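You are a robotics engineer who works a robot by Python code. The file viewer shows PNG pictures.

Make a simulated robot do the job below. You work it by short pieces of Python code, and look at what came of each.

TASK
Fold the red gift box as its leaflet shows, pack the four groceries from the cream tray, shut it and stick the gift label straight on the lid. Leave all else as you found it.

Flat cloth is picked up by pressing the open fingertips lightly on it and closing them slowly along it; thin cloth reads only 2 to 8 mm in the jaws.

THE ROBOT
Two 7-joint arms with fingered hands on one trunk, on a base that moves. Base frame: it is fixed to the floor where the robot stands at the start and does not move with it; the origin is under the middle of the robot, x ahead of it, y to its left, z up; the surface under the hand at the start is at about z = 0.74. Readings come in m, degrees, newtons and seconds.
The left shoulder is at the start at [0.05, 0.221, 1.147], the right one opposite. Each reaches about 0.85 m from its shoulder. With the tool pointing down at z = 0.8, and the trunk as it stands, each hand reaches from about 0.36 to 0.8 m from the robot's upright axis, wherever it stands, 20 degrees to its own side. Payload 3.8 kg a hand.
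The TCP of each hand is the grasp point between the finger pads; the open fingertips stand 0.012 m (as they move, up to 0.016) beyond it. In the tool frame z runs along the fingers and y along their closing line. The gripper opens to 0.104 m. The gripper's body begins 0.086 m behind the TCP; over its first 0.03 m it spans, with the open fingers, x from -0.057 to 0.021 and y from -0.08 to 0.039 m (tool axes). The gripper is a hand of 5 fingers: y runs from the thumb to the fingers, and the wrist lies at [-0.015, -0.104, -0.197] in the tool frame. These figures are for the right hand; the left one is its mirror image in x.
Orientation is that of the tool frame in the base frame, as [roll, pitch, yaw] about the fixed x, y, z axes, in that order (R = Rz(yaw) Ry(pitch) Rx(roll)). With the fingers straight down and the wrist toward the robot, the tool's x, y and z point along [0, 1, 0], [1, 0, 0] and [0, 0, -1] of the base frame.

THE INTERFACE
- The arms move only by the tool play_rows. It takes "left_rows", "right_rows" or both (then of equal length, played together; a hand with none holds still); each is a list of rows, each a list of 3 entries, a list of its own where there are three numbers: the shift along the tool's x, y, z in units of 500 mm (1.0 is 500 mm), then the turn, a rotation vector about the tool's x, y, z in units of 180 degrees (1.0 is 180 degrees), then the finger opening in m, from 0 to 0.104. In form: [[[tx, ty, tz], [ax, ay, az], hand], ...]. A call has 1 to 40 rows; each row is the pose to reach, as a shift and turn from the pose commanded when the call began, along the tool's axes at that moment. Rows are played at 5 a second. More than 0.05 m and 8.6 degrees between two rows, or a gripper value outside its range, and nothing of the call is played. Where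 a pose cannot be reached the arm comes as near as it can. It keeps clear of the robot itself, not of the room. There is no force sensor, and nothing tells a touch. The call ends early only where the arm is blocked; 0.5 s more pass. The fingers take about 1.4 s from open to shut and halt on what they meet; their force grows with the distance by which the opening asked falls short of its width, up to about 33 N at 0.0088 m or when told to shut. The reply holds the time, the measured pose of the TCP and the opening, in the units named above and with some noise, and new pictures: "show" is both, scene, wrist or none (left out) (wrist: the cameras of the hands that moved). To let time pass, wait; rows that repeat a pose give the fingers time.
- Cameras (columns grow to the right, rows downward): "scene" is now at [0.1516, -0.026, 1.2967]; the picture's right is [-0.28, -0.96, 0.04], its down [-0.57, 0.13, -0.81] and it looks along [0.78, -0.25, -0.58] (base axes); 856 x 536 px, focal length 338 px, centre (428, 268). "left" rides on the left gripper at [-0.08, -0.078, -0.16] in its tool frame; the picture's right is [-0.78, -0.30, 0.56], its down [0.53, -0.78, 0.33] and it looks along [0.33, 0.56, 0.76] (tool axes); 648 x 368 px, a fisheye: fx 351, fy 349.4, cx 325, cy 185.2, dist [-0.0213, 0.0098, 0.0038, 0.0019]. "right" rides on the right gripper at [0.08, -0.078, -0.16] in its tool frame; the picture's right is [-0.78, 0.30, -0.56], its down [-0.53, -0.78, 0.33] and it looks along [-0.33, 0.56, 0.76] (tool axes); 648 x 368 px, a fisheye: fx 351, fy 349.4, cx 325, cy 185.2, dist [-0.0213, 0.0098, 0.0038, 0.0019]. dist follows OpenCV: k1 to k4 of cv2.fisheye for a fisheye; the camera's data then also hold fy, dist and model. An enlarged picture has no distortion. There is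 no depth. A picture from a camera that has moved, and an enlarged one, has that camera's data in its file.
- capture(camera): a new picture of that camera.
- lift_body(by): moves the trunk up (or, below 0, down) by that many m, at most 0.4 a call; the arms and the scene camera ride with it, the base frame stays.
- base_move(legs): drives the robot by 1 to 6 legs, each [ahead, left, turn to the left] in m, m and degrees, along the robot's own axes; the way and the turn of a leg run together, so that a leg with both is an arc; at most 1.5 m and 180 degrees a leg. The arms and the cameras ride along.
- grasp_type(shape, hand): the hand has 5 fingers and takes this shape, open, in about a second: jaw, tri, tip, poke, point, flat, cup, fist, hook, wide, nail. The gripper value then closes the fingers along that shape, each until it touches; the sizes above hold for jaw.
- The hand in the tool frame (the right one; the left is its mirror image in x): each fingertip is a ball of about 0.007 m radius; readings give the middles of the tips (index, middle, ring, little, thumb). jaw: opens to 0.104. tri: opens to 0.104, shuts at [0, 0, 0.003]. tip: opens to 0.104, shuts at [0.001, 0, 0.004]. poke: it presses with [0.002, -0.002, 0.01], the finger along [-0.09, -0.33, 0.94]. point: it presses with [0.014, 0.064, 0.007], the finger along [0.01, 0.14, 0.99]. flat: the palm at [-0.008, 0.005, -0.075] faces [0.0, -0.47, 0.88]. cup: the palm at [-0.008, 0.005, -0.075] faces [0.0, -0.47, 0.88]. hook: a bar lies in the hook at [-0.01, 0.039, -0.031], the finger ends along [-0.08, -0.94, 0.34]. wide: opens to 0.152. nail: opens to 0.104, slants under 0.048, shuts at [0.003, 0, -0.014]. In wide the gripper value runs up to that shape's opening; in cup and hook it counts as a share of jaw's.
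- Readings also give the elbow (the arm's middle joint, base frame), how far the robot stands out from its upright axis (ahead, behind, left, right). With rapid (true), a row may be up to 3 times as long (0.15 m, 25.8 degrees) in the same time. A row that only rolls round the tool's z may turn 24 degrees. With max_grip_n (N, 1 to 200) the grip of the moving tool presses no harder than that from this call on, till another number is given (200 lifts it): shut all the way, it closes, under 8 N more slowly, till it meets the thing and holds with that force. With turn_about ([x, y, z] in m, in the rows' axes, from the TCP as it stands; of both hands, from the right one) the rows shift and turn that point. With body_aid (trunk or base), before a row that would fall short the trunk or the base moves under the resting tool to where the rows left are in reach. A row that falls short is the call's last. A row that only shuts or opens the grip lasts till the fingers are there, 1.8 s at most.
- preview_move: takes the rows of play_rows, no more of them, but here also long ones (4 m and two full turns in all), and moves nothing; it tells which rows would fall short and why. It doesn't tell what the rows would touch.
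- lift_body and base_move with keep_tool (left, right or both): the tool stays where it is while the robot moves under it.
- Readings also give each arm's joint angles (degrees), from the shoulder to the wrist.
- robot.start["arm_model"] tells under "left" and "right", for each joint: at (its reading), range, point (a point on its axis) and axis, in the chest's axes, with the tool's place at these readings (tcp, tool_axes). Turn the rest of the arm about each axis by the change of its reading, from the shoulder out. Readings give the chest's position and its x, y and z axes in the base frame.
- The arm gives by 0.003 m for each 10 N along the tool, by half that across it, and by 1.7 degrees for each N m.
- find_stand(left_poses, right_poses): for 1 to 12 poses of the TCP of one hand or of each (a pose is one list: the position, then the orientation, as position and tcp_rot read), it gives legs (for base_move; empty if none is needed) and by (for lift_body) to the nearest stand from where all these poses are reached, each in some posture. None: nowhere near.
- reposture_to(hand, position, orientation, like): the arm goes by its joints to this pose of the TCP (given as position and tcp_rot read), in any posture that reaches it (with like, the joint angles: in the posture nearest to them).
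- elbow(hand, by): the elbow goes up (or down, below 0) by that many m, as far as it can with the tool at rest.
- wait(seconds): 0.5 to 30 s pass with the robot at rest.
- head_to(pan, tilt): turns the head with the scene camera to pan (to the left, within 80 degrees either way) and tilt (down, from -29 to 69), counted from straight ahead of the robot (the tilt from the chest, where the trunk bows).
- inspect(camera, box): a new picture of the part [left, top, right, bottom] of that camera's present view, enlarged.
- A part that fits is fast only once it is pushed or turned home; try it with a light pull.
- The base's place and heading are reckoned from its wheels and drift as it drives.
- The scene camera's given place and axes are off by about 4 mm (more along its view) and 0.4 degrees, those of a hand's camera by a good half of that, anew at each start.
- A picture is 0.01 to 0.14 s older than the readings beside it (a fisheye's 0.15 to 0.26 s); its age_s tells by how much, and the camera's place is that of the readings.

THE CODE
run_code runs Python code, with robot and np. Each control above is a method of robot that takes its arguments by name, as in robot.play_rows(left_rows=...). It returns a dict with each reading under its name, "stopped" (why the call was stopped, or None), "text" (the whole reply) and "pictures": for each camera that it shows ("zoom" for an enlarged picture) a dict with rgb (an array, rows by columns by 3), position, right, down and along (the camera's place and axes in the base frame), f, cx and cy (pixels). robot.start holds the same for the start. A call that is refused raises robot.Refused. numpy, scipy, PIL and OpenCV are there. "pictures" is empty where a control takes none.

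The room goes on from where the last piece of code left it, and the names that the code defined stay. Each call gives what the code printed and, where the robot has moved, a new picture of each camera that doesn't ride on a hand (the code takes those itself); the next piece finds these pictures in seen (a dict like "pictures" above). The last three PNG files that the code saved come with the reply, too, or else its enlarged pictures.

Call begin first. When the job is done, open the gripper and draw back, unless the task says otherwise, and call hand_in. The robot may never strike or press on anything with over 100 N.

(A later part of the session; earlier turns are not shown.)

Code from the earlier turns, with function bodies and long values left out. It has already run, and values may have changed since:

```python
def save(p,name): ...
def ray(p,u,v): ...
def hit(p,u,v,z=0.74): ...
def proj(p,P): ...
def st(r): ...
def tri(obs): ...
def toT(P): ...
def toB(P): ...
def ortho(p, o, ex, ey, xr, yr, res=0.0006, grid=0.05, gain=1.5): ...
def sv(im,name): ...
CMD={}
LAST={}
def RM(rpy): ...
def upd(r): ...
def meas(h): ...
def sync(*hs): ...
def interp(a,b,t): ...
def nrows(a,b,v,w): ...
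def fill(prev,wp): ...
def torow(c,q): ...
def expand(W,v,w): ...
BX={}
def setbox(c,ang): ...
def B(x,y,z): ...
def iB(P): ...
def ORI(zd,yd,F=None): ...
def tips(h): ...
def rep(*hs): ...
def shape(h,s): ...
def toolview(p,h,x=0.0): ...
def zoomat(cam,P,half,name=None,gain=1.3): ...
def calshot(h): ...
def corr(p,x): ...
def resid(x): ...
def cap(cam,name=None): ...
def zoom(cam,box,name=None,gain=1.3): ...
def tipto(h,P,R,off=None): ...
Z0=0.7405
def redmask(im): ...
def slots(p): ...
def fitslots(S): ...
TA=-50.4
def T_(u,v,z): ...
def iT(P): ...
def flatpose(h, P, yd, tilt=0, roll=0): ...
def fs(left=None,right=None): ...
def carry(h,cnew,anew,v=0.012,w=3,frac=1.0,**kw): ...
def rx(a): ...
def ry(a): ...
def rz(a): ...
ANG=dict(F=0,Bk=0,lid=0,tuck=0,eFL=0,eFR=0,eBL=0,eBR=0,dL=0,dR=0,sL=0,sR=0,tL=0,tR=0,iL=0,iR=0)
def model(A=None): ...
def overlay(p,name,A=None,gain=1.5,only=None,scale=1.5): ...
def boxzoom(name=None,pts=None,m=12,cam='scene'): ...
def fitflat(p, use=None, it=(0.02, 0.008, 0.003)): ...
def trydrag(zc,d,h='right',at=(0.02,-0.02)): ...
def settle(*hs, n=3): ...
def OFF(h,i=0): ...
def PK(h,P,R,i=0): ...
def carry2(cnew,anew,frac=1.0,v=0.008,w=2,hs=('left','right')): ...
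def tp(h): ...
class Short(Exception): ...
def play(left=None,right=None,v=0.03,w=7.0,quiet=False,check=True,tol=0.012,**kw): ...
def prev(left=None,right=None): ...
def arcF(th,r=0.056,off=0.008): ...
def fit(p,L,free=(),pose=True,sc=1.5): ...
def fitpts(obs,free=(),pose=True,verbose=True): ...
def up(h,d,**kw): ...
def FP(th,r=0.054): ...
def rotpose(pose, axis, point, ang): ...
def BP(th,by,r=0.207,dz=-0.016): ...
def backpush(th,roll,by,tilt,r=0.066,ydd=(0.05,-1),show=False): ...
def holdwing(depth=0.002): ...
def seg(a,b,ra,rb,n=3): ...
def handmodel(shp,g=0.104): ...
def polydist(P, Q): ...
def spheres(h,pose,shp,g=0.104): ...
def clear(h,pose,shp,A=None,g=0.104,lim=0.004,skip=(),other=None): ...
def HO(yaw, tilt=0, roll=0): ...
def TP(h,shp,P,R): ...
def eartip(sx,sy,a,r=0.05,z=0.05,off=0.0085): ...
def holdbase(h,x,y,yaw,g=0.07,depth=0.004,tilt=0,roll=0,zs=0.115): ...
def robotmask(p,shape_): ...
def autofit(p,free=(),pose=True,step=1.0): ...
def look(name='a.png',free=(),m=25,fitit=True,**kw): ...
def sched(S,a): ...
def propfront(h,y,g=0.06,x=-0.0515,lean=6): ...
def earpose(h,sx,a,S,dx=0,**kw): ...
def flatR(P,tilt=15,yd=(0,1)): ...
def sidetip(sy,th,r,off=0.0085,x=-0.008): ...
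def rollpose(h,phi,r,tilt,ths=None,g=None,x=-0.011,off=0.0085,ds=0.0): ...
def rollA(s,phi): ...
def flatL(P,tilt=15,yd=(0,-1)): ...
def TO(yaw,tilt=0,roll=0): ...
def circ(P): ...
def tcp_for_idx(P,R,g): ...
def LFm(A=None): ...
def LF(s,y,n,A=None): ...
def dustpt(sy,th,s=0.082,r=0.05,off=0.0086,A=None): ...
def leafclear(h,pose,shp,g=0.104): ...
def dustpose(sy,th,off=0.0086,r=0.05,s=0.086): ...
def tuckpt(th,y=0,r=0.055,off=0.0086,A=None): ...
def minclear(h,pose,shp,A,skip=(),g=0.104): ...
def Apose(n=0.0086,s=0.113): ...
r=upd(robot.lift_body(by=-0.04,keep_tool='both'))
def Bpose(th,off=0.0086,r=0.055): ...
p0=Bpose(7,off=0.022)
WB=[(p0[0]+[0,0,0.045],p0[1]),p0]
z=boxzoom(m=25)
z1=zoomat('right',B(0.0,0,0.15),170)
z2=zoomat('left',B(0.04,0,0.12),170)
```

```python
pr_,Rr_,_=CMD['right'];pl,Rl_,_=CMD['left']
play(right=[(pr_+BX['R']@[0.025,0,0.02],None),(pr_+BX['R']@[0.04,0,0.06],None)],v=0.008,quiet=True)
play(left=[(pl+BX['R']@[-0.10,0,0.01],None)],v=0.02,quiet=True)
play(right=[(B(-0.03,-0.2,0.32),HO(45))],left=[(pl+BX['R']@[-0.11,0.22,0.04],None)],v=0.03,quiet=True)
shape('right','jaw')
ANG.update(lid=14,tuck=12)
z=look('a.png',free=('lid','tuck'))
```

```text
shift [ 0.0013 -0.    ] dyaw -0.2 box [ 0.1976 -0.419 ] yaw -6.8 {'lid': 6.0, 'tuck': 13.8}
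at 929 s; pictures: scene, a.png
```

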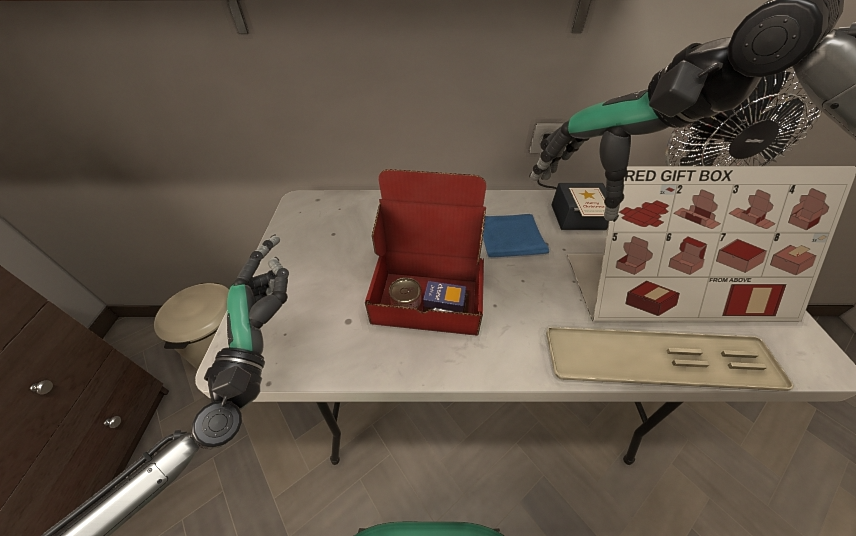

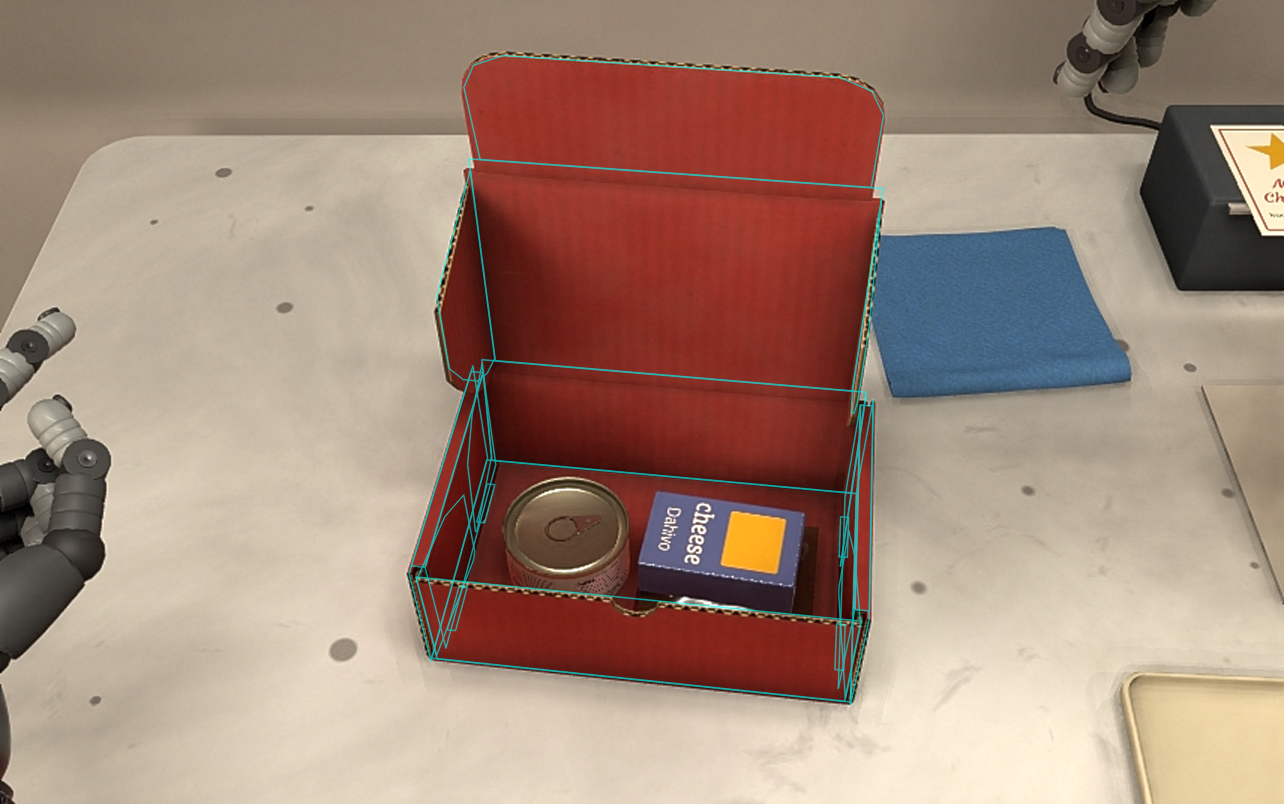

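```python
ANG.update(lid=10,tuck=3)
fit(z,[(431,661,'base',3),(851,704,'base',0),(466,170,'lid',2),(885,199,'lid',1),(436,312,'dL',5),(447,381,'dL',4),(464,88,'tuck',6),(884,117,'tuck',1)],free=('lid','dL','tuck'))
overlay(z,'a.png')
res=[]
for yy in(0.04,0.06):
 for yaw in(-60,-70,-80,-90,-100):
  for tilt in(-10,0,15,30,45):
    for roll in(0,-10,-20,-30):
        R=HO(yaw,tilt,roll);ps=TP('left','point',(0.0825,yy,0.045),R)
        c=minclear('left',ps,'point',{'lid':6},skip=[('idx','Bk')])
        sp=spheres('left',ps,'point');lo=min(s[1][2]-s[2] for s in sp)
        i2=min(polydist(np.array([s[1]]),model()['Bk'])[0]-s[2]-0.0012 for s in sp if s[0]=='idx' and s[1][2]>0.06)
        if c[0]>0.006 and lo>0.012 and i2>0: res.append((iB(ps[0]+R@[0.015,-0.104,-0.197]).round(3),c,yy,yaw,tilt,roll,round(lo,3)))
sh=iB(np.array(LAST['chest position'])+np.array(LAST['chest axes']).T@[0.04,0.221,0]);print(sh)
res.sort(key=lambda a:np.linalg.norm(a[0]-sh))
for r_ in res[:14]: print(round(np.linalg.norm(r_[0]-sh),3),r_)
```

```text
box [ 0.196  -0.4192] yaw -6.8 {'lid': 8.9, 'dL': 86.5, 'tuck': 3.3} res [ 0.6 -0.1  0.3  0.4 -0.2 -0.  -0.8  0.7 -0.7 -0.2  0.9 -0.6 -0.4  0.2  0.5 -0.3]
[-0.5452  0.1547  0.4466]
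0.77 (array([0.199, 0.155, 0.247]), (0.0066, 'thumb-Bk'), 0.04, -100, -10, -20, np.float64(0.037))
0.771 (array([0.199, 0.175, 0.247]), (0.0066, 'thumb-Bk'), 0.06, -100, -10, -20, np.float64(0.037))
0.783 (array([0.206, 0.177, 0.228]), (0.0071, 'thumb-lid'), 0.04, -90, -10, -30, np.float64(0.037))
0.783 (array([0.206, 0.197, 0.228]), (0.0071, 'thumb-lid'), 0.06, -90, -10, -30, np.float64(0.037))
0.784 (array([0.205, 0.188, 0.221]), (0.0079, 'thumb-Bk'), 0.04, -100, 0, -20, np.float64(0.037))
0.785 (array([0.205, 0.208, 0.221]), (0.0079, 'thumb-Bk'), 0.06, -100, 0, -20, np.float64(0.037))
0.792 (array([0.206, 0.207, 0.202]), (0.0075, 'thumb-Bk'), 0.04, -90, 0, -30, np.float64(0.037))
0.793 (array([0.206, 0.227, 0.202]), (0.0075, 'thumb-Bk'), 0.06, -90, 0, -30, np.float64(0.037))
0.803 (array([0.228, 0.154, 0.228]), (0.0112, 'thumb-Bk'), 0.04, -100, -10, -30, np.float64(0.037))
0.804 (array([0.228, 0.174, 0.228]), (0.0112, 'thumb-Bk'), 0.06, -100, -10, -30, np.float64(0.037))
0.806 (array([0.186, 0.265, 0.126]), (0.0067, 'thumb-Bk'), 0.04, -100, 30, -10, np.float64(0.03))
0.809 (array([0.186, 0.285, 0.126]), (0.0067, 'thumb-Bk'), 0.06, -100, 30, -10, np.float64(0.03))
0.809 (array([0.212, 0.227, 0.171]), (0.0098, 'thumb-Bk'), 0.04, -100, 15, -20, np.float64(0.036))
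0.811 (array([0.212, 0.247, 0.171]), (0.0098, 'thumb-Bk'), 0.06, -100, 15, -20, np.float64(0.036))
at 929 s; pictures: a.png
```

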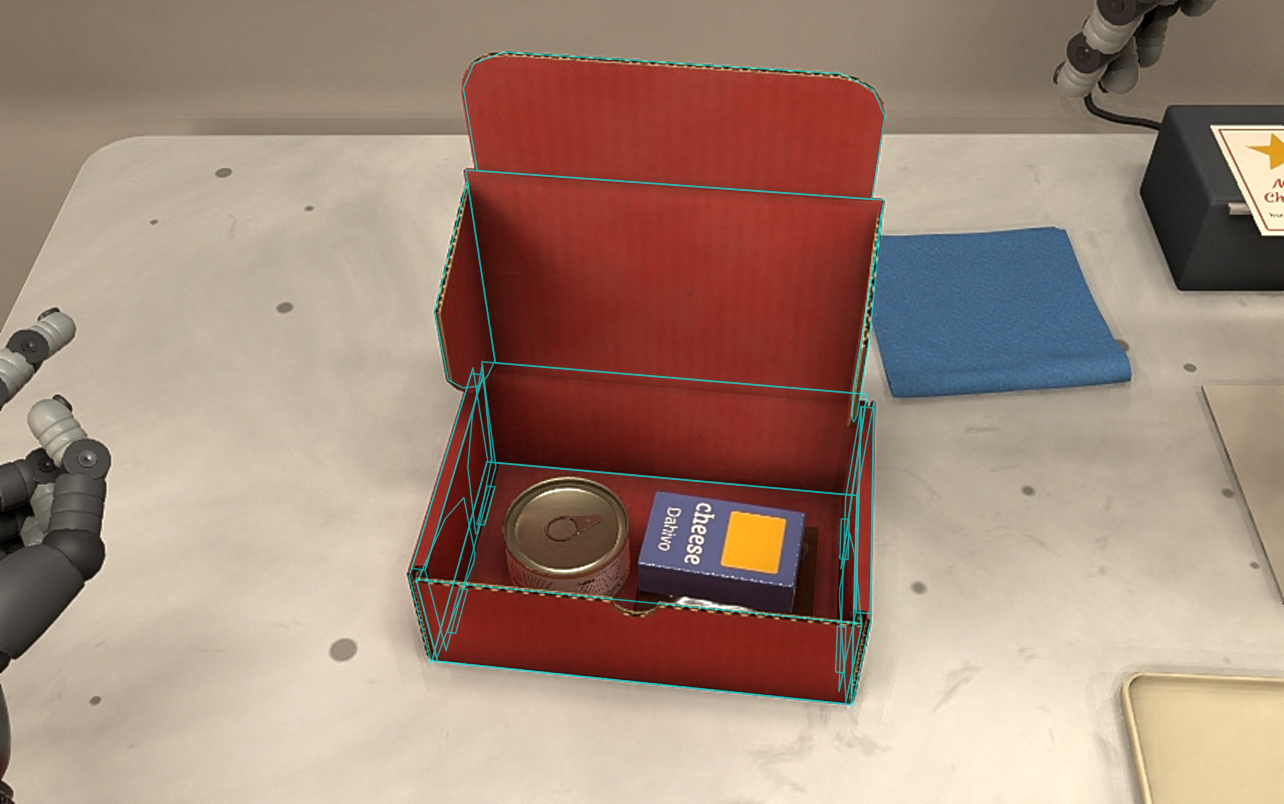

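```python
ANG['F']=86
Rg=HO(4,4);Pg=np.array([-0.0735,-0.04,0.062])
print(clear('right',(B(*Pg),Rg),'jaw',g=0.034,lim=0.015))
c1=T_(0.15,-0.39,0);a1=TA+40
def boxpose(f):
    c=BX['c']*(1-f)+np.array([c1[0],c1[1],0])*f;a=BX['a']*(1-f)+a1*f;Rm=rz(a)
    return (c+Rm@(Pg+[0,0,Z0]),Rm@BX['R'].T@Rg)
W=[(B(-0.09,-0.10,0.25),HO(20,4),0.034),(B(-0.0735,-0.04,0.11),Rg)]
print(prev(right=W+[(B(*Pg),Rg)]+[boxpose(f) for f in np.linspace(0.1,1,10)]))
play(left=[(CMD['left'][0]+[0,0,0.08],None)],quiet=True)
play(right=W,v=0.03);settle('right',n=2)
play(right=[(B(*Pg),Rg)],v=0.01);tp('right')
z1=zoomat('right',B(*Pg),130);overlay(z1,'b.png',gain=1.2,scale=1.2)
```

```text
['lit-eFR 14', 'lit-tR 13', 'lit-iR 13']
every row is in reach
right box [-0.0753 -0.0412  0.1082] err [-0.0018 -0.0012 -0.0018] rot 0.2 g 0.0332 j [51.9, 29.9, -70.7, 110.8, 13.9, -85.8, 73.2] elb [-0.2821 -0.3816  0.2726]
right box [-0.0731 -0.0405  0.0636] err [ 0.0004 -0.0005  0.0016] rot 0.2 g 0.0332 j [49.9, 29.3, -73.8, 105.9, 10.5, -80.3, 75.5] elb [-0.2863 -0.3808  0.2601]
right [[-0.0489, -0.033, 0.0613], [-0.0475, -0.0499, 0.0612], [-0.0463, -0.0658, 0.0651], [-0.0437, -0.082, 0.0772], [-0.0981, -0.0426, 0.0593]]
at 937 s; pictures: scene, b.png
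```

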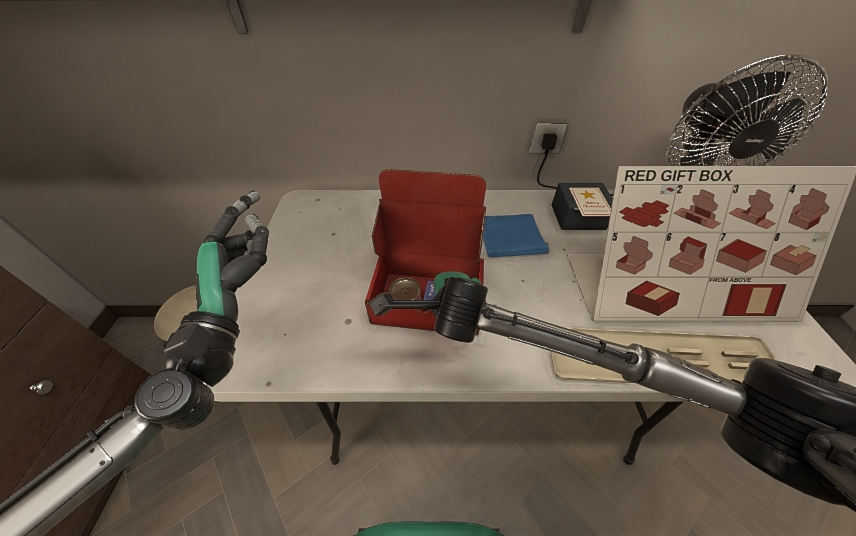

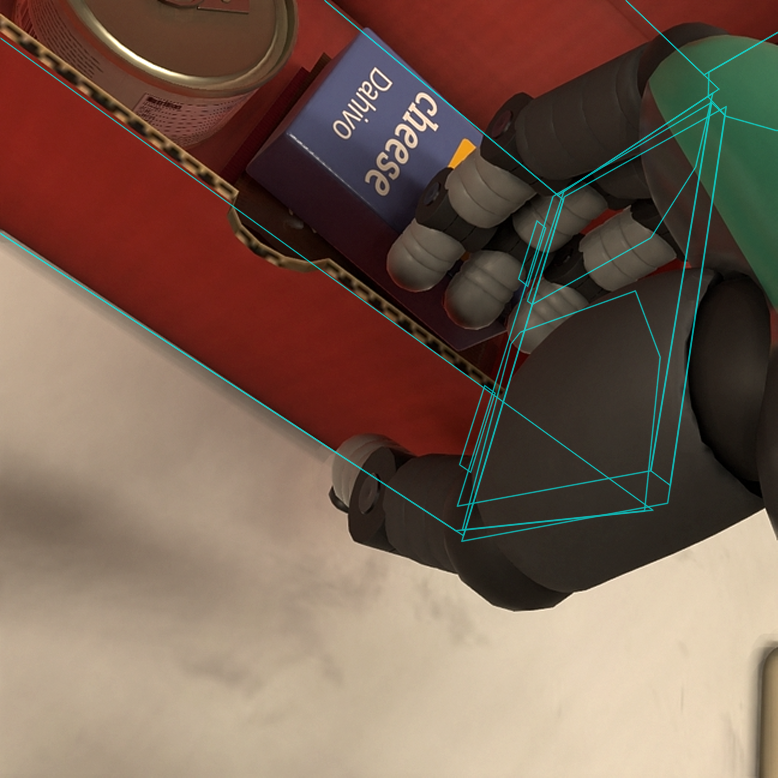

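```python
play(right=[(B(*(Pg-[0,0,0.003])),Rg)],v=0.004,quiet=True);Pg=Pg-[0,0,0.003]
play(right=[(None,None,0.0)],max_grip_n=200,quiet=True);upd(robot.wait(seconds=1.0))
play(right=[boxpose(f) for f in np.linspace(0.05,1,20)],v=0.006,w=2.5)
play(right=[(None,None,0.034)],quiet=True);upd(robot.wait(seconds=0.8))
setbox(c1,a1)
up('right',0.06,v=0.015)
play(right=[(B(-0.12,-0.12,0.26),HO(10,10))],quiet=True)
z=look('a.png',free=())
```

```text
right box [-0.0702 -0.0571  0.0613] err [0.0002 0.0003 0.0023] rot 0.4 g 0.0 j [59.5, 44.1, -80.5, 104.1, 44.7, -41.9, 24.8] elb [-0.2828 -0.4432  0.3155]
shift [ 0.009  -0.0225] dyaw -18.5 box [ 0.1714 -0.4015] yaw 21.5 {}
at 950 s; pictures: scene, a.png
```

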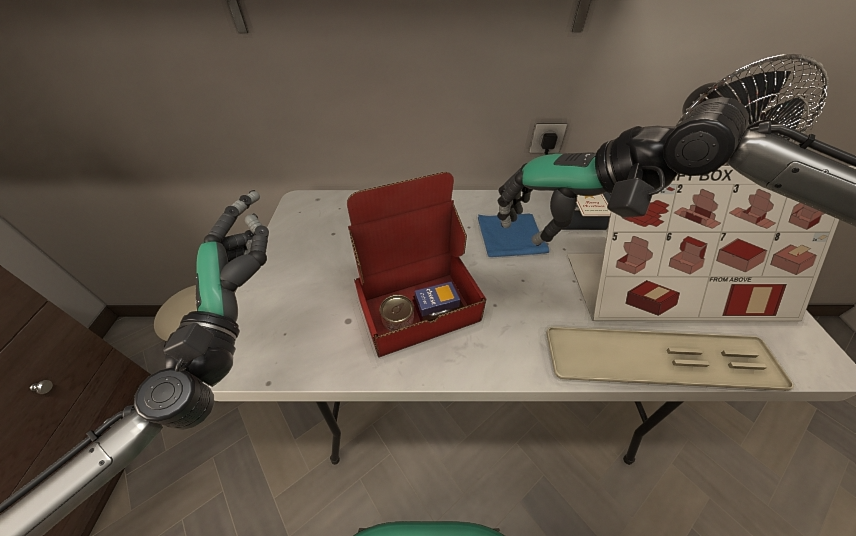

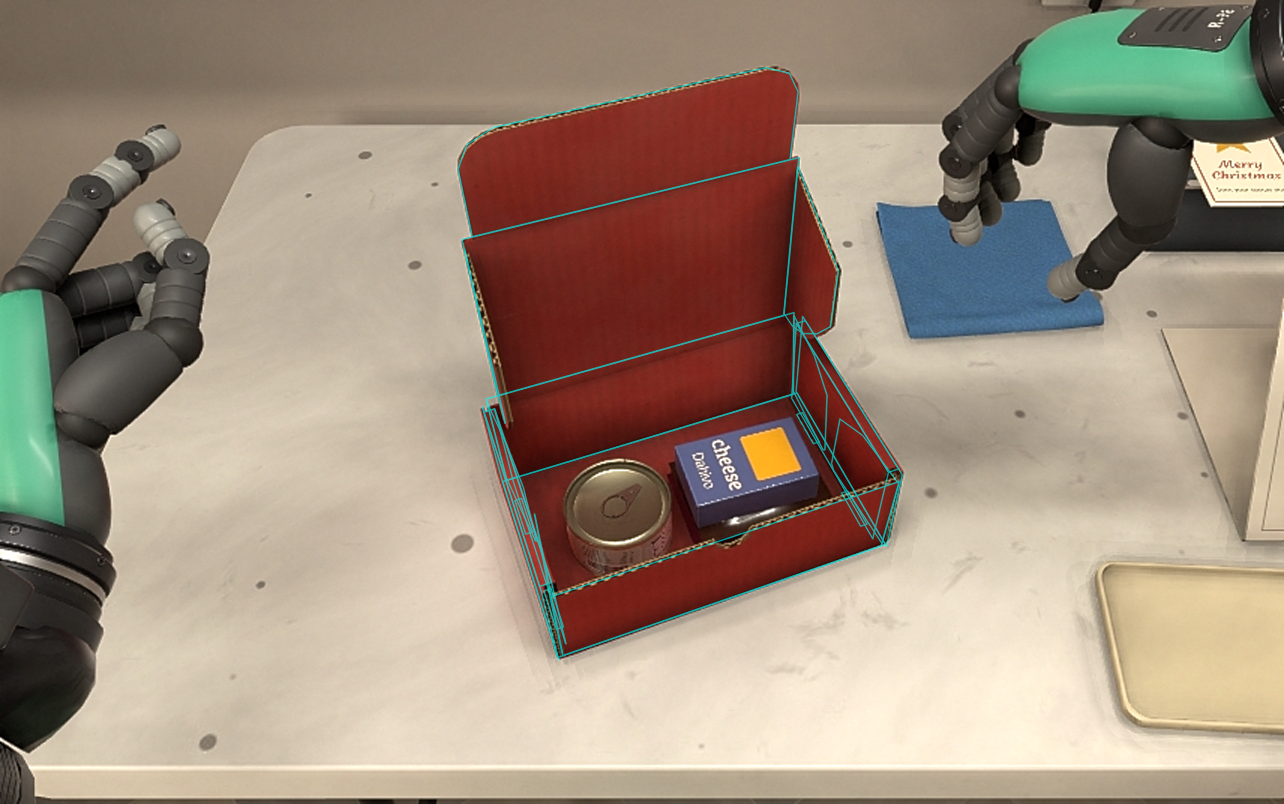

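```python
Rg=HO(6,4);Pg=np.array([-0.0735,0.066,0.061])
print(clear('right',(B(*Pg),Rg),'jaw',g=0.034,lim=0.015))
a1=TA+42;piv=B(0.0,-0.06,0);piv[2]=0
c1=piv+rz(a1-BX['a'])@(BX['c']-piv);print(iT(c1))
def boxpose(f):
    a=BX['a']*(1-f)+a1*f;Rm=rz(a);c=piv+rz(a-BX['a'])@(BX['c']-piv)
    return (c+Rm@(Pg+[0,0,Z0]),Rm@BX['R'].T@Rg)
W=[(B(-0.10,0.066,0.2),Rg,0.034),(B(-0.0735,0.066,0.11),Rg)]
t=prev(right=W+[(B(*Pg),Rg)]+[boxpose(f) for f in np.linspace(0.1,1,10)]);print(t)
assert t.startswith('every')
play(right=W,v=0.03);settle('right',n=2)
play(right=[(B(*Pg),Rg)],v=0.01);tp('right')
play(right=[(None,None,0.0)],max_grip_n=200,quiet=True);upd(robot.wait(seconds=1.0))
play(right=[boxpose(f) for f in np.linspace(0.1,1,10)],v=0.005,w=2.5)
play(right=[(None,None,0.034)],quiet=True);upd(robot.wait(seconds=0.8))
setbox(c1,a1-3)
up('right',0.06,v=0.015)
play(right=[(B(-0.12,-0.08,0.28),HO(0,10))],quiet=True)
z=look('a.png',free=())
```

```text
[]
[ 0.1532 -0.4127 -0.7405]
every row is in reach
right box [-0.0704  0.0656  0.1112] err [ 0.0031 -0.0004  0.0012] rot 0.2 g 0.0357 j [66.0, 27.8, -85.8, 110.5, 27.0, -67.4, 61.4] elb [-0.3699 -0.231   0.3199]
right box [-0.0745  0.0668  0.0602] err [-0.001   0.0008 -0.0008] rot 0.2 g 0.0357 j [61.9, 27.0, -89.1, 105.9, 20.9, -62.2, 63.5] elb [-0.3803 -0.2246  0.2975]
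right [[-0.0508, 0.0746, 0.0575], [-0.0494, 0.0578, 0.0587], [-0.0473, 0.0414, 0.0614], [-0.0448, 0.0266, 0.0739], [-0.0991, 0.0641, 0.0561]]
right box [-0.1136  0.0324  0.06  ] err [-0.0006  0.0002 -0.001 ] rot 0.4 g 0.0002 j [67.4, 40.9, -94.6, 113.1, 33.5, -43.9, 42.4] elb [-0.4189 -0.2785  0.3309]
shift [-0.0129 -0.0104] dyaw -6.0 box [ 0.1497 -0.4289] yaw 33.0 {}
at 969 s; pictures: scene, a.png
```

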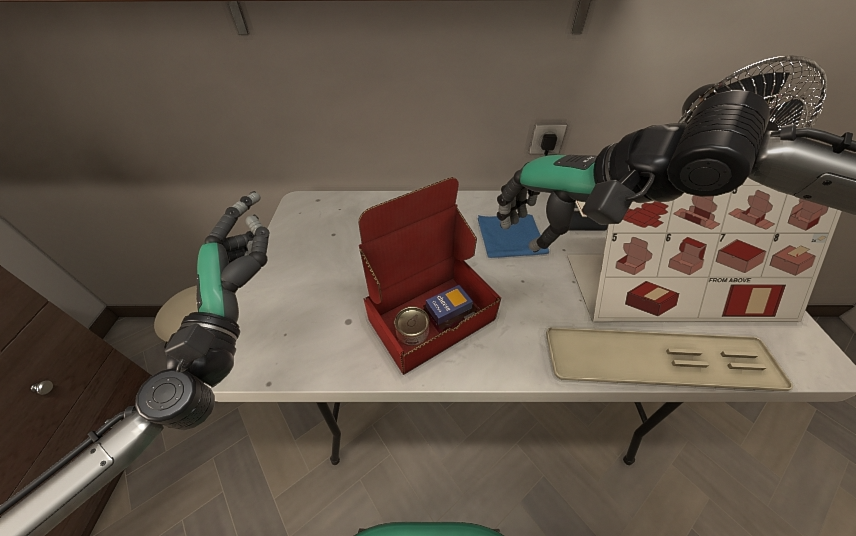

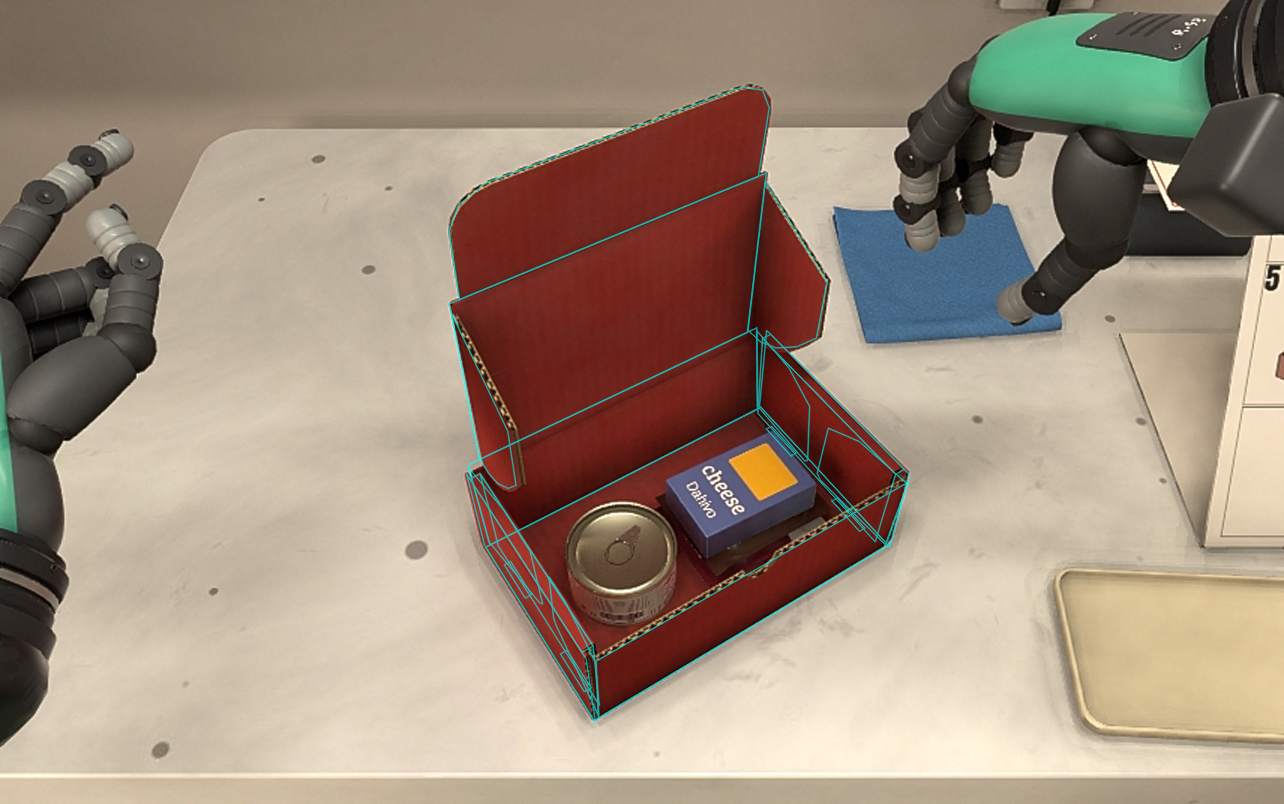

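```python
ANG['dL']=88
def blk(x=0.0825,y=0.05,z=0.045,o=(-100,0,-20)): return TP('left','point',(x,y,z),HO(*o))
for o in[(-100,-10,-20),(-100,0,-20),(-100,15,-18),(-100,30,-10),(-95,20,-20)]:
    b=blk(o=o);print(o,minclear('left',b,'point',{},skip=[('idx','Bk')]),iT(b[0]+b[1]@[0.015,-0.104,-0.197]),prev(left=[(b[0]+BX['R']@[0.03,0.1,0.1],b[1]),b])[:200])
def Bp(th,r=0.045,y=0.02,lead=12,A=None):
    A_={**ANG,**(A or {})};phi=A_['Bk']+A_['lid']-90
    return (B(*tuckpt(th,y,r,0,A)),HO(0,th+phi+lead))
print(prev(right=[Bp(3,r=0.1,lead=0)]+[Bp(th,lead=np.interp(th,[3,20,70,95],[0,12,12,0])) for th in(3,20,40,60,80,95)]))
print(prev(right=[(B(-0.03,0.02,0.2),HO(0,0)),(B(-0.045,0.02,0.12),HO(0,21)),(B(-0.07,0.02,0.09),HO(0,21))]))
```

```text
(-100, -10, -20) (0.0066, 'thumb-Bk') [ 0.2266 -0.1817  0.247 ] every row is in reach
(-100, 0, -20) (0.0079, 'thumb-Bk') [ 0.2137 -0.1513  0.2207] every row is in reach
(-100, 15, -18) (0.0088, 'thumb-Bk') [ 0.1922 -0.1164  0.1746] every row is in reach
(-100, 30, -10) (0.0067, 'thumb-Bk') [ 0.156  -0.0972  0.1256] every row is in reach
(-95, 20, -20) (0.0072, 'thumb-Bk') [ 0.1735 -0.106   0.153 ] every row is in reach
every row is in reach
every row is in reach
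at 969 s; pictures: scene
```

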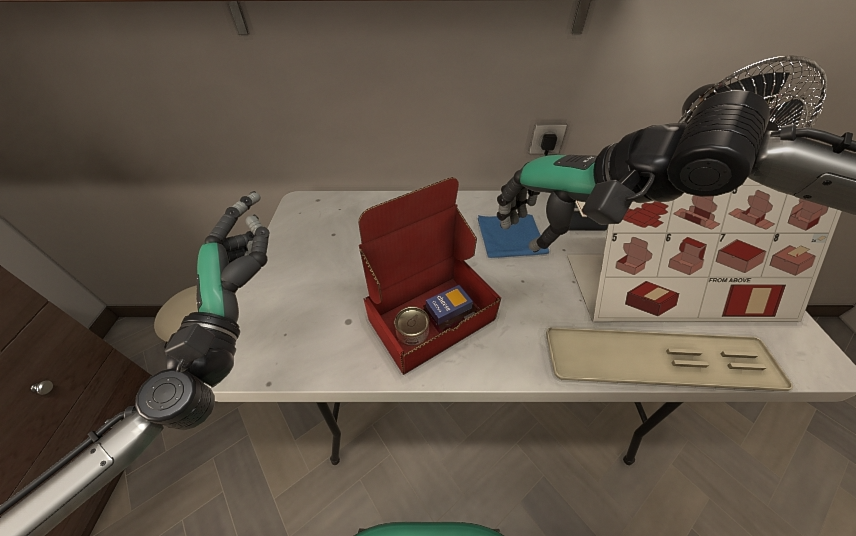

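```python
O=(-103,15,-18)
W=[blk(0.10,0.26,0.20,O),blk(0.105,0.16,0.07,O),blk(0.10,0.04,0.045,O)]
out=expand({'left':W},0.03,7)['left']
print(min(minclear('left',(q[0],q[1]),'point',{}) for q in out),prev(left=W))
play(left=W,v=0.03);settle('left',n=2)
play(left=[blk(0.083,0.04,0.045,O)],v=0.005);tp('left')
z1=zoomat('left',B(0.08,0.04,0.045),110);overlay(z1,'b.png',gain=1.3,scale=1.2)
z=look('a.png',free=())
```

```text
(0.0177, 'idx-Bk') every row is in reach
left box [0.1239 0.0955 0.0245] err [-0.0027  0.0002 -0.0005] rot 0.3 g 0.0001 j [62.2, 16.5, -50.7, 20.8, -70.4, 76.9, 95.6] elb [-0.0325  0.3658  0.3074]
left box [0.1091 0.0968 0.0255] err [-0.0004  0.0015  0.0005] rot 0.3 g 0.0001 j [56.5, 22.8, -50.9, 36.7, -70.5, 73.1, 102.5] elb [-0.0368  0.4063  0.2863]
left [[0.0822, 0.0412, 0.0457], [0.1401, 0.11, 0.0741], [0.1568, 0.1093, 0.0733], [0.1696, 0.1064, 0.0741], [0.0967, 0.0789, 0.0632]]
shift [-0.0001  0.0002] dyaw 0.4 box [ 0.1495 -0.4288] yaw 33.4 {}
at 978 s; pictures: scene, b.png, a.png
```

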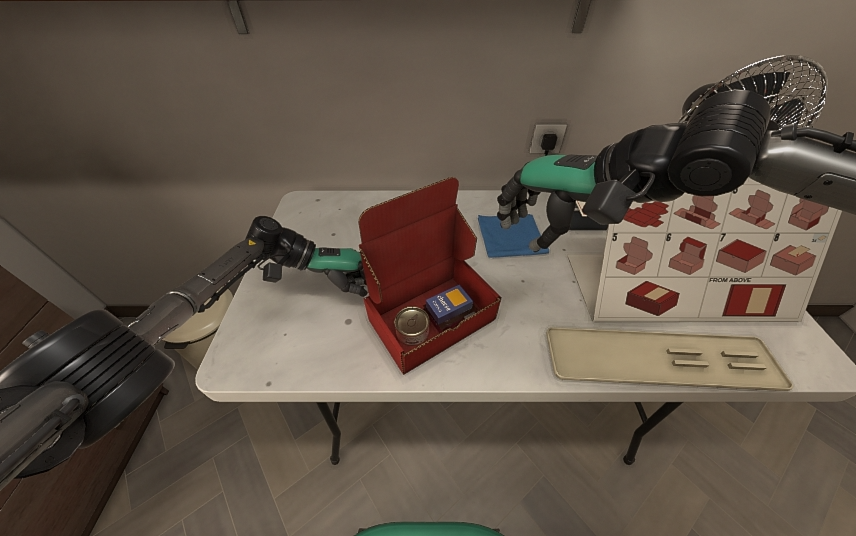

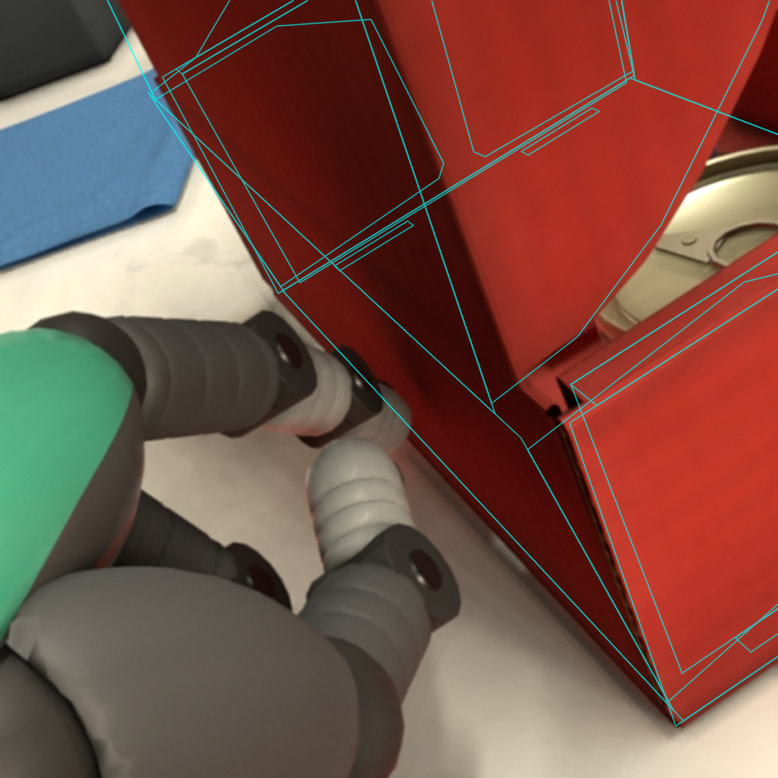

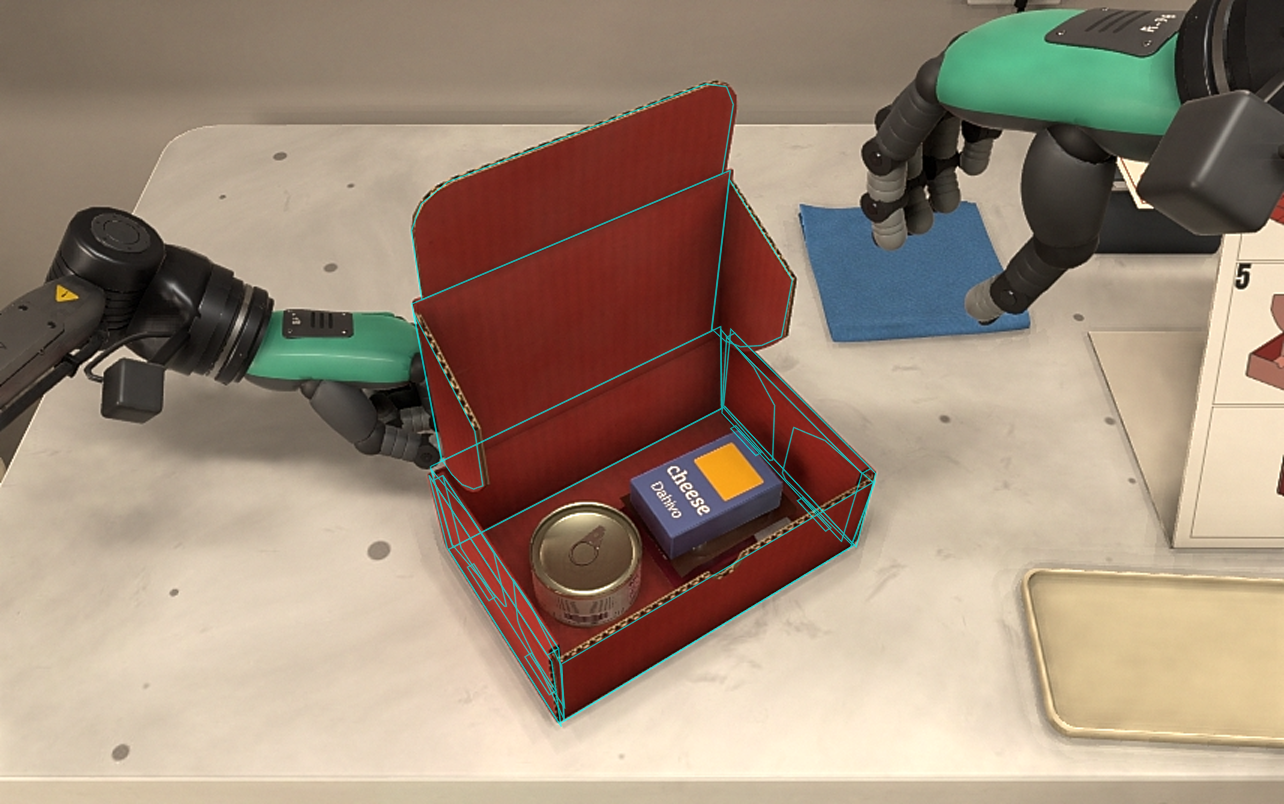

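```python
obs=[(z1,519/1.2,384/1.2,'lid',3),(z1,677/1.2,728/1.2,'base',2),(z1,277/1.2,291/1.2,'base',1)]+[(z,u/1.5,v/1.5,n_,i) for u,v,n_,i in[(560,723,'base',3),(856,546,'base',0),(413,301,'lid',2),(732,169,'lid',1),(795,278,'dR',5),(790,334,'dR',4),(480,429,'dL',5),(487,484,'dL',4)]]
fitpts(obs,free=('Bk','lid','dL','dR'))
autofit(z,('tuck',))
overlay(z1,'b.png',gain=1.3,scale=1.2);overlay(z,'a.png');tp('left')
```

```text
box [ 0.1514 -0.4289] yaw 33.0 {'Bk': 89.3, 'lid': 1.6, 'dL': 88.7, 'dR': 91.7} res [ 3.   4.8 -2.3 -4.8  0.8  1.  -1.2 -2.  -1.1 -1.5  0.7  0.2  1.   0.3  1.6 -0.7 -1.3  1.5 -1.1 -1.6  0.5  0. ]
shift [0.0002 0.0012] dyaw 0.3 box [ 0.1509 -0.4277] yaw 33.3 {'tuck': 7.5}
left [[0.0807, 0.0404, 0.0457], [0.139, 0.1088, 0.0741], [0.1557, 0.1081, 0.0733], [0.1686, 0.1051, 0.0741], [0.0955, 0.078, 0.0632]]
at 978 s; pictures: b.png, a.png
```

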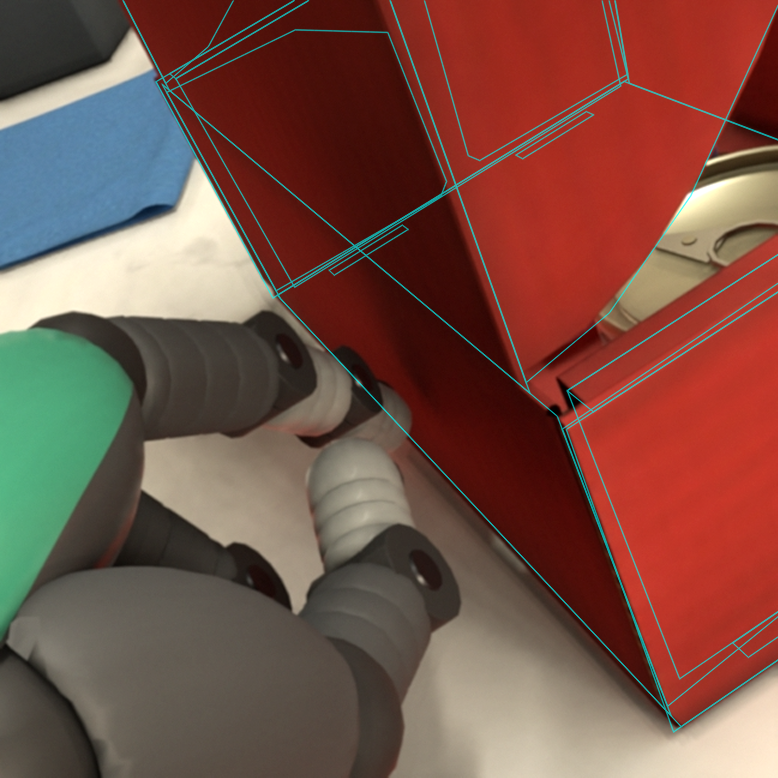

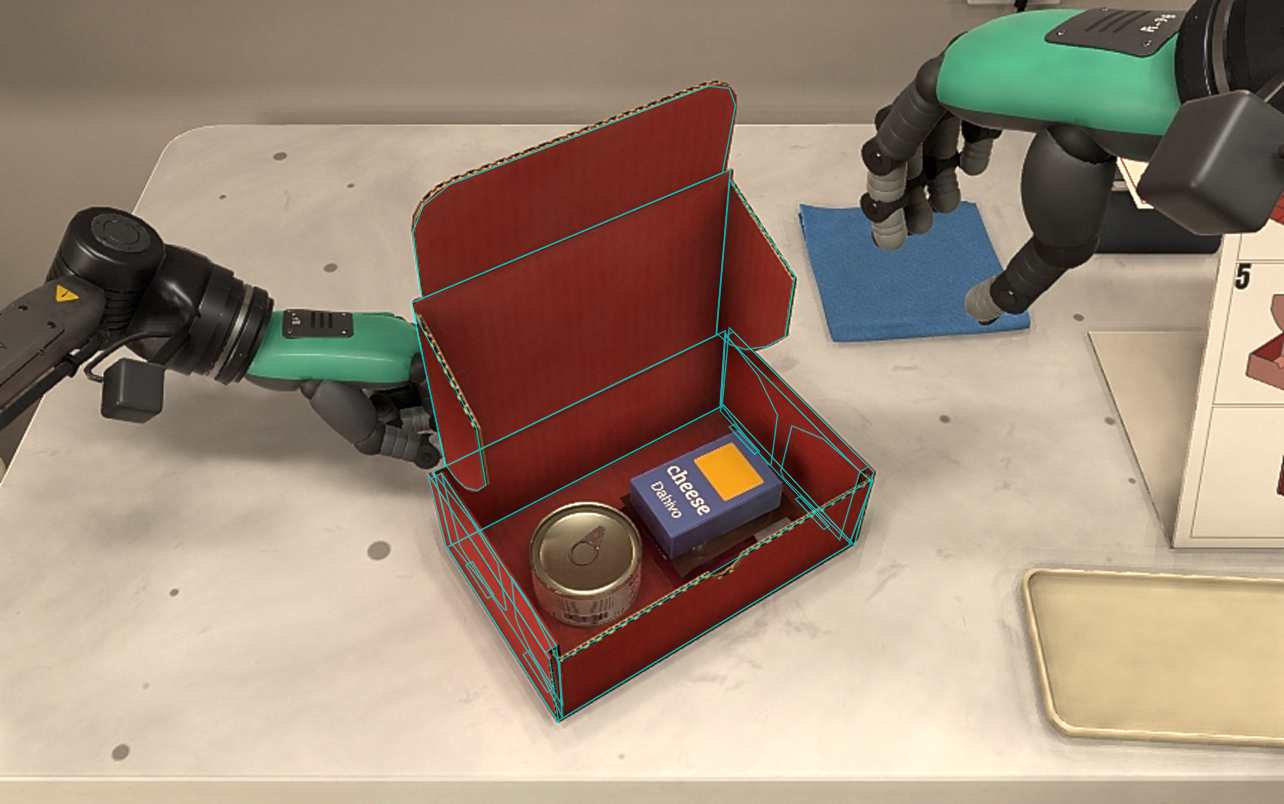

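```python
ANG['tuck']=5.5
play(left=[(CMD['left'][0]+BX['R']@[-0.002,0,0],None)],v=0.003,quiet=True)
def Bp(th,r=0.047,y=0.028,lead=12,A=None):
    A_={**ANG,**(A or {})};phi=A_['Bk']+A_['lid']-90
    return (B(*tuckpt(th,y,r,0,A)),HO(0,th+phi+lead)@rz(-5))
W=[(*Bp(5.5,r=0.10,lead=0),0.036)]
for th,ld in((5.5,0),(30,14),(60,14),(95,5)): print(clear('right',Bp(th,lead=ld),'jaw',A={'tuck':th},g=0.003,lim=0.008,other=('left',meas('left'),'point')))
play(right=[(B(-0.03,0,0.31),W[0][1],0.036)]+W,v=0.025,quiet=True);settle('right',n=2)
play(right=[Bp(5.5,lead=0)],v=0.012);tp('right')
play(right=[(None,None,0.0)],max_grip_n=200,quiet=True);upd(robot.wait(seconds=1.0));tp('right')
play(right=[Bp(th,lead=np.interp(th,[5.5,20],[0,14])) for th in np.arange(8,51,3)],v=0.005,w=3,tol=0.02);tp('right');tp('left')
ANG['tuck']=48
z=boxzoom(m=25);overlay(z,'a.png')
z1=zoomat('left',B(0.06,0.04,0.14),184);overlay(z1,'b.png',gain=1.3,scale=1.2)
```

```text
['idx-tuck -0', 'mid-tuck 1', 'ring-tuck 3', 'lit-tuck 4', 'thumb-tuck -0']
['idx-tuck 0', 'mid-tuck 2', 'ring-tuck 2', 'lit-tuck 0', 'thumb-tuck -1']
['idx-tuck 0', 'mid-tuck 2', 'ring-tuck 2', 'lit-tuck 0', 'thumb-tuck -1']
['idx-tuck -0', 'mid-tuck 2', 'ring-tuck 3', 'lit-tuck 3', 'thumb-tuck -0']
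right box [0.0634 0.0271 0.2584] err [ 0.0006 -0.0009  0.0005] rot 0.1 g 0.0354 j [90.9, 27.0, -85.0, 94.9, 61.6, -56.5, 36.1] elb [-0.3491 -0.1558  0.428 ]
right [[0.087, 0.0351, 0.2571], [0.0895, 0.0185, 0.2571], [0.091, 0.0011, 0.2612], [0.093, -0.0136, 0.2742], [0.0376, 0.0248, 0.2525]]
right [[0.0686, 0.0336, 0.2545], [0.0673, 0.0201, 0.2548], [0.0654, -0.0024, 0.2592], [0.0683, -0.016, 0.271], [0.0566, 0.0271, 0.2556]]
right box [0.0303 0.0285 0.2431] err [-0.0013  0.0005  0.0023] rot 1.0 g 0.0 j [29.6, 35.4, -54.0, 111.7, -67.6, -20.2, 99.1] elb [-0.5036 -0.108   0.2289]
right [[0.0364, 0.0353, 0.2453], [0.0343, 0.0194, 0.2441], [0.0316, 0.0018, 0.2471], [0.0212, -0.0128, 0.2549], [0.0291, 0.03, 0.2363]]
left [[0.08, 0.0396, 0.0453], [0.1379, 0.1085, 0.0736], [0.1546, 0.1078, 0.0727], [0.1675, 0.1049, 0.0735], [0.0946, 0.0774, 0.0628]]
at 990 s; pictures: scene, a.png, b.png
```

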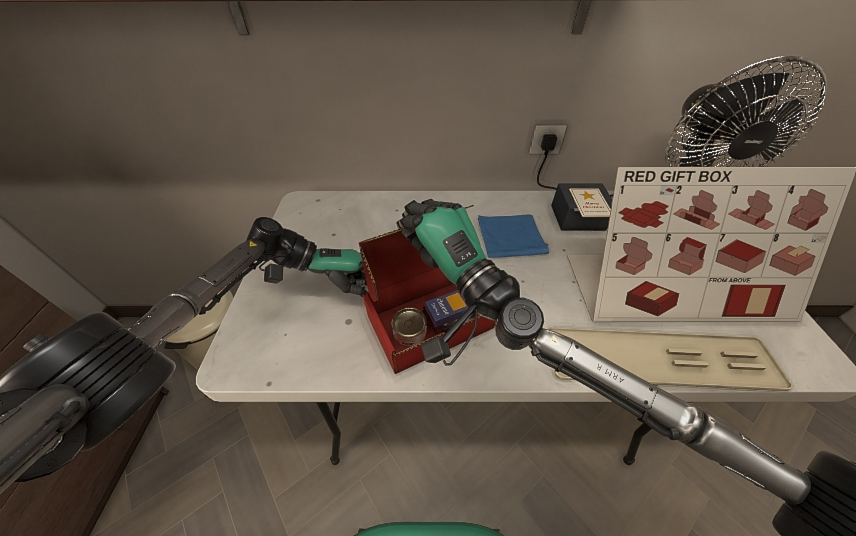

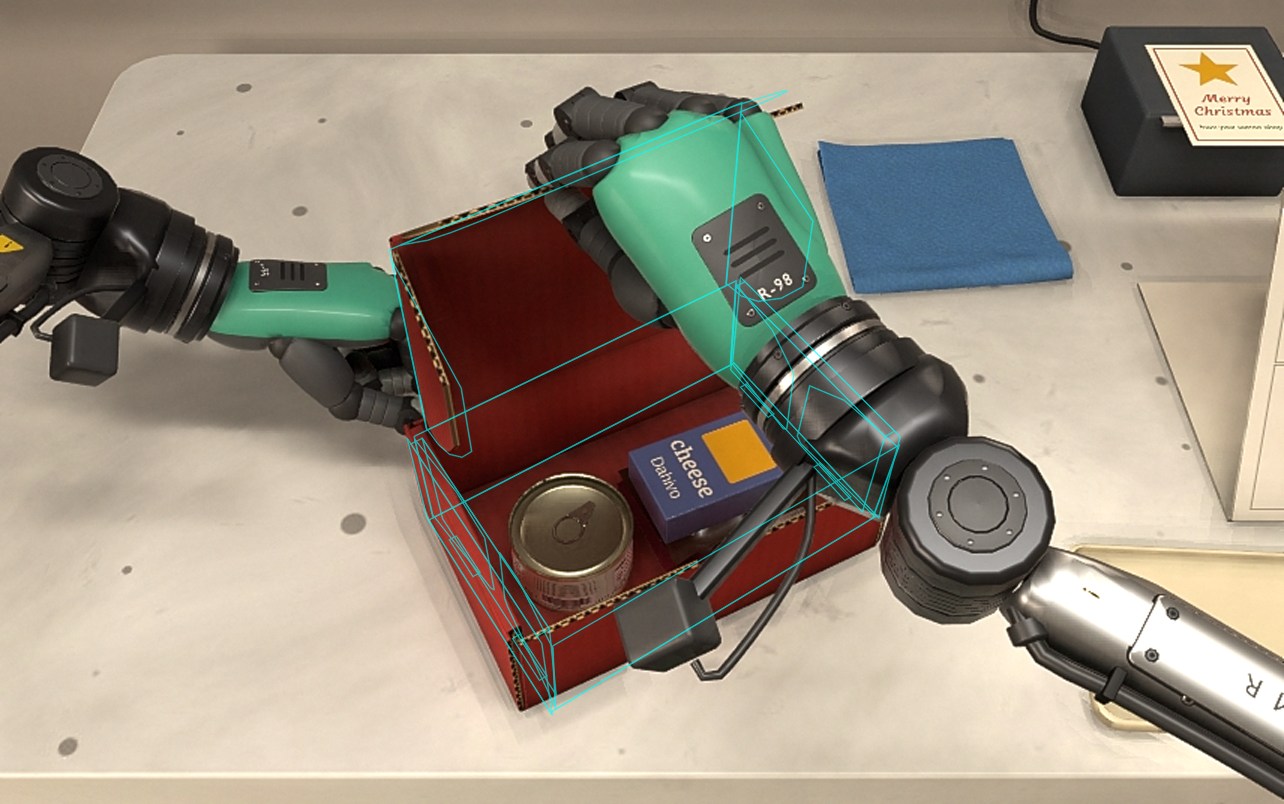

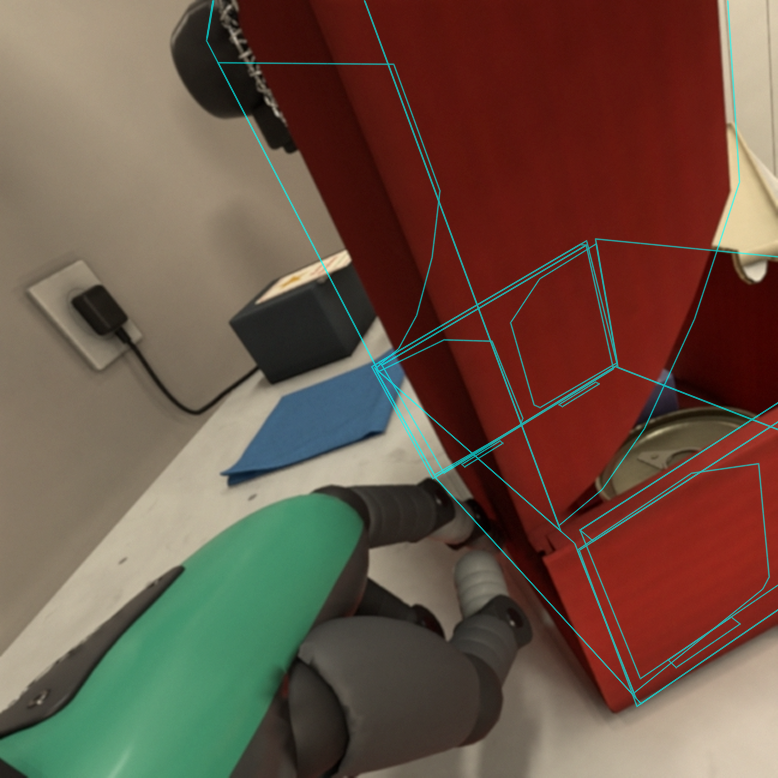

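```python
obs=[(z1,612/1.2,712/1.2,'base',2),(z1,532/1.2,548/1.2,'lid',3)]+[(z,u/1.5,v/1.5,n_,i) for u,v,n_,i in[(521,711,'base',3),(390,240,'lid',2),(452,390,'dL',5),(458,447,'dL',4),(515,638,'F',2),(802,106,'tuck',2)]]
fitpts(obs,free=('Bk','lid','tuck'))
overlay(z,'a.png');tp('right');tp('left');print(tuckpt(ANG['tuck'],0.028,0.043,0))
z2=zoomat('right',B(0.04,0.0,0.19),184);overlay(z2,'b.png',gain=1.3,scale=1.2)
```

```text
box [ 0.1475 -0.4242] yaw 27.3 {'Bk': 89.4, 'lid': 3.8, 'tuck': 43.5} res [ 0.4  1.8 -2.2 -3.9 -0.5 -2.5  0.4  2.4 -3.1 -0.9 -0.5  1.1  2.4  2.4 -1.1  0.3]
right [[0.0339, 0.0342, 0.2453], [0.0334, 0.0181, 0.2441], [0.0327, 0.0003, 0.2471], [0.0238, -0.0152, 0.2549], [0.0272, 0.0281, 0.2363]]
left [[0.0768, 0.043, 0.0453], [0.1272, 0.1175, 0.0736], [0.1439, 0.1186, 0.0727], [0.157, 0.117, 0.0735], [0.0874, 0.0821, 0.0628]]
[0.0313 0.028  0.2405]
at 990 s; pictures: a.png, b.png
```

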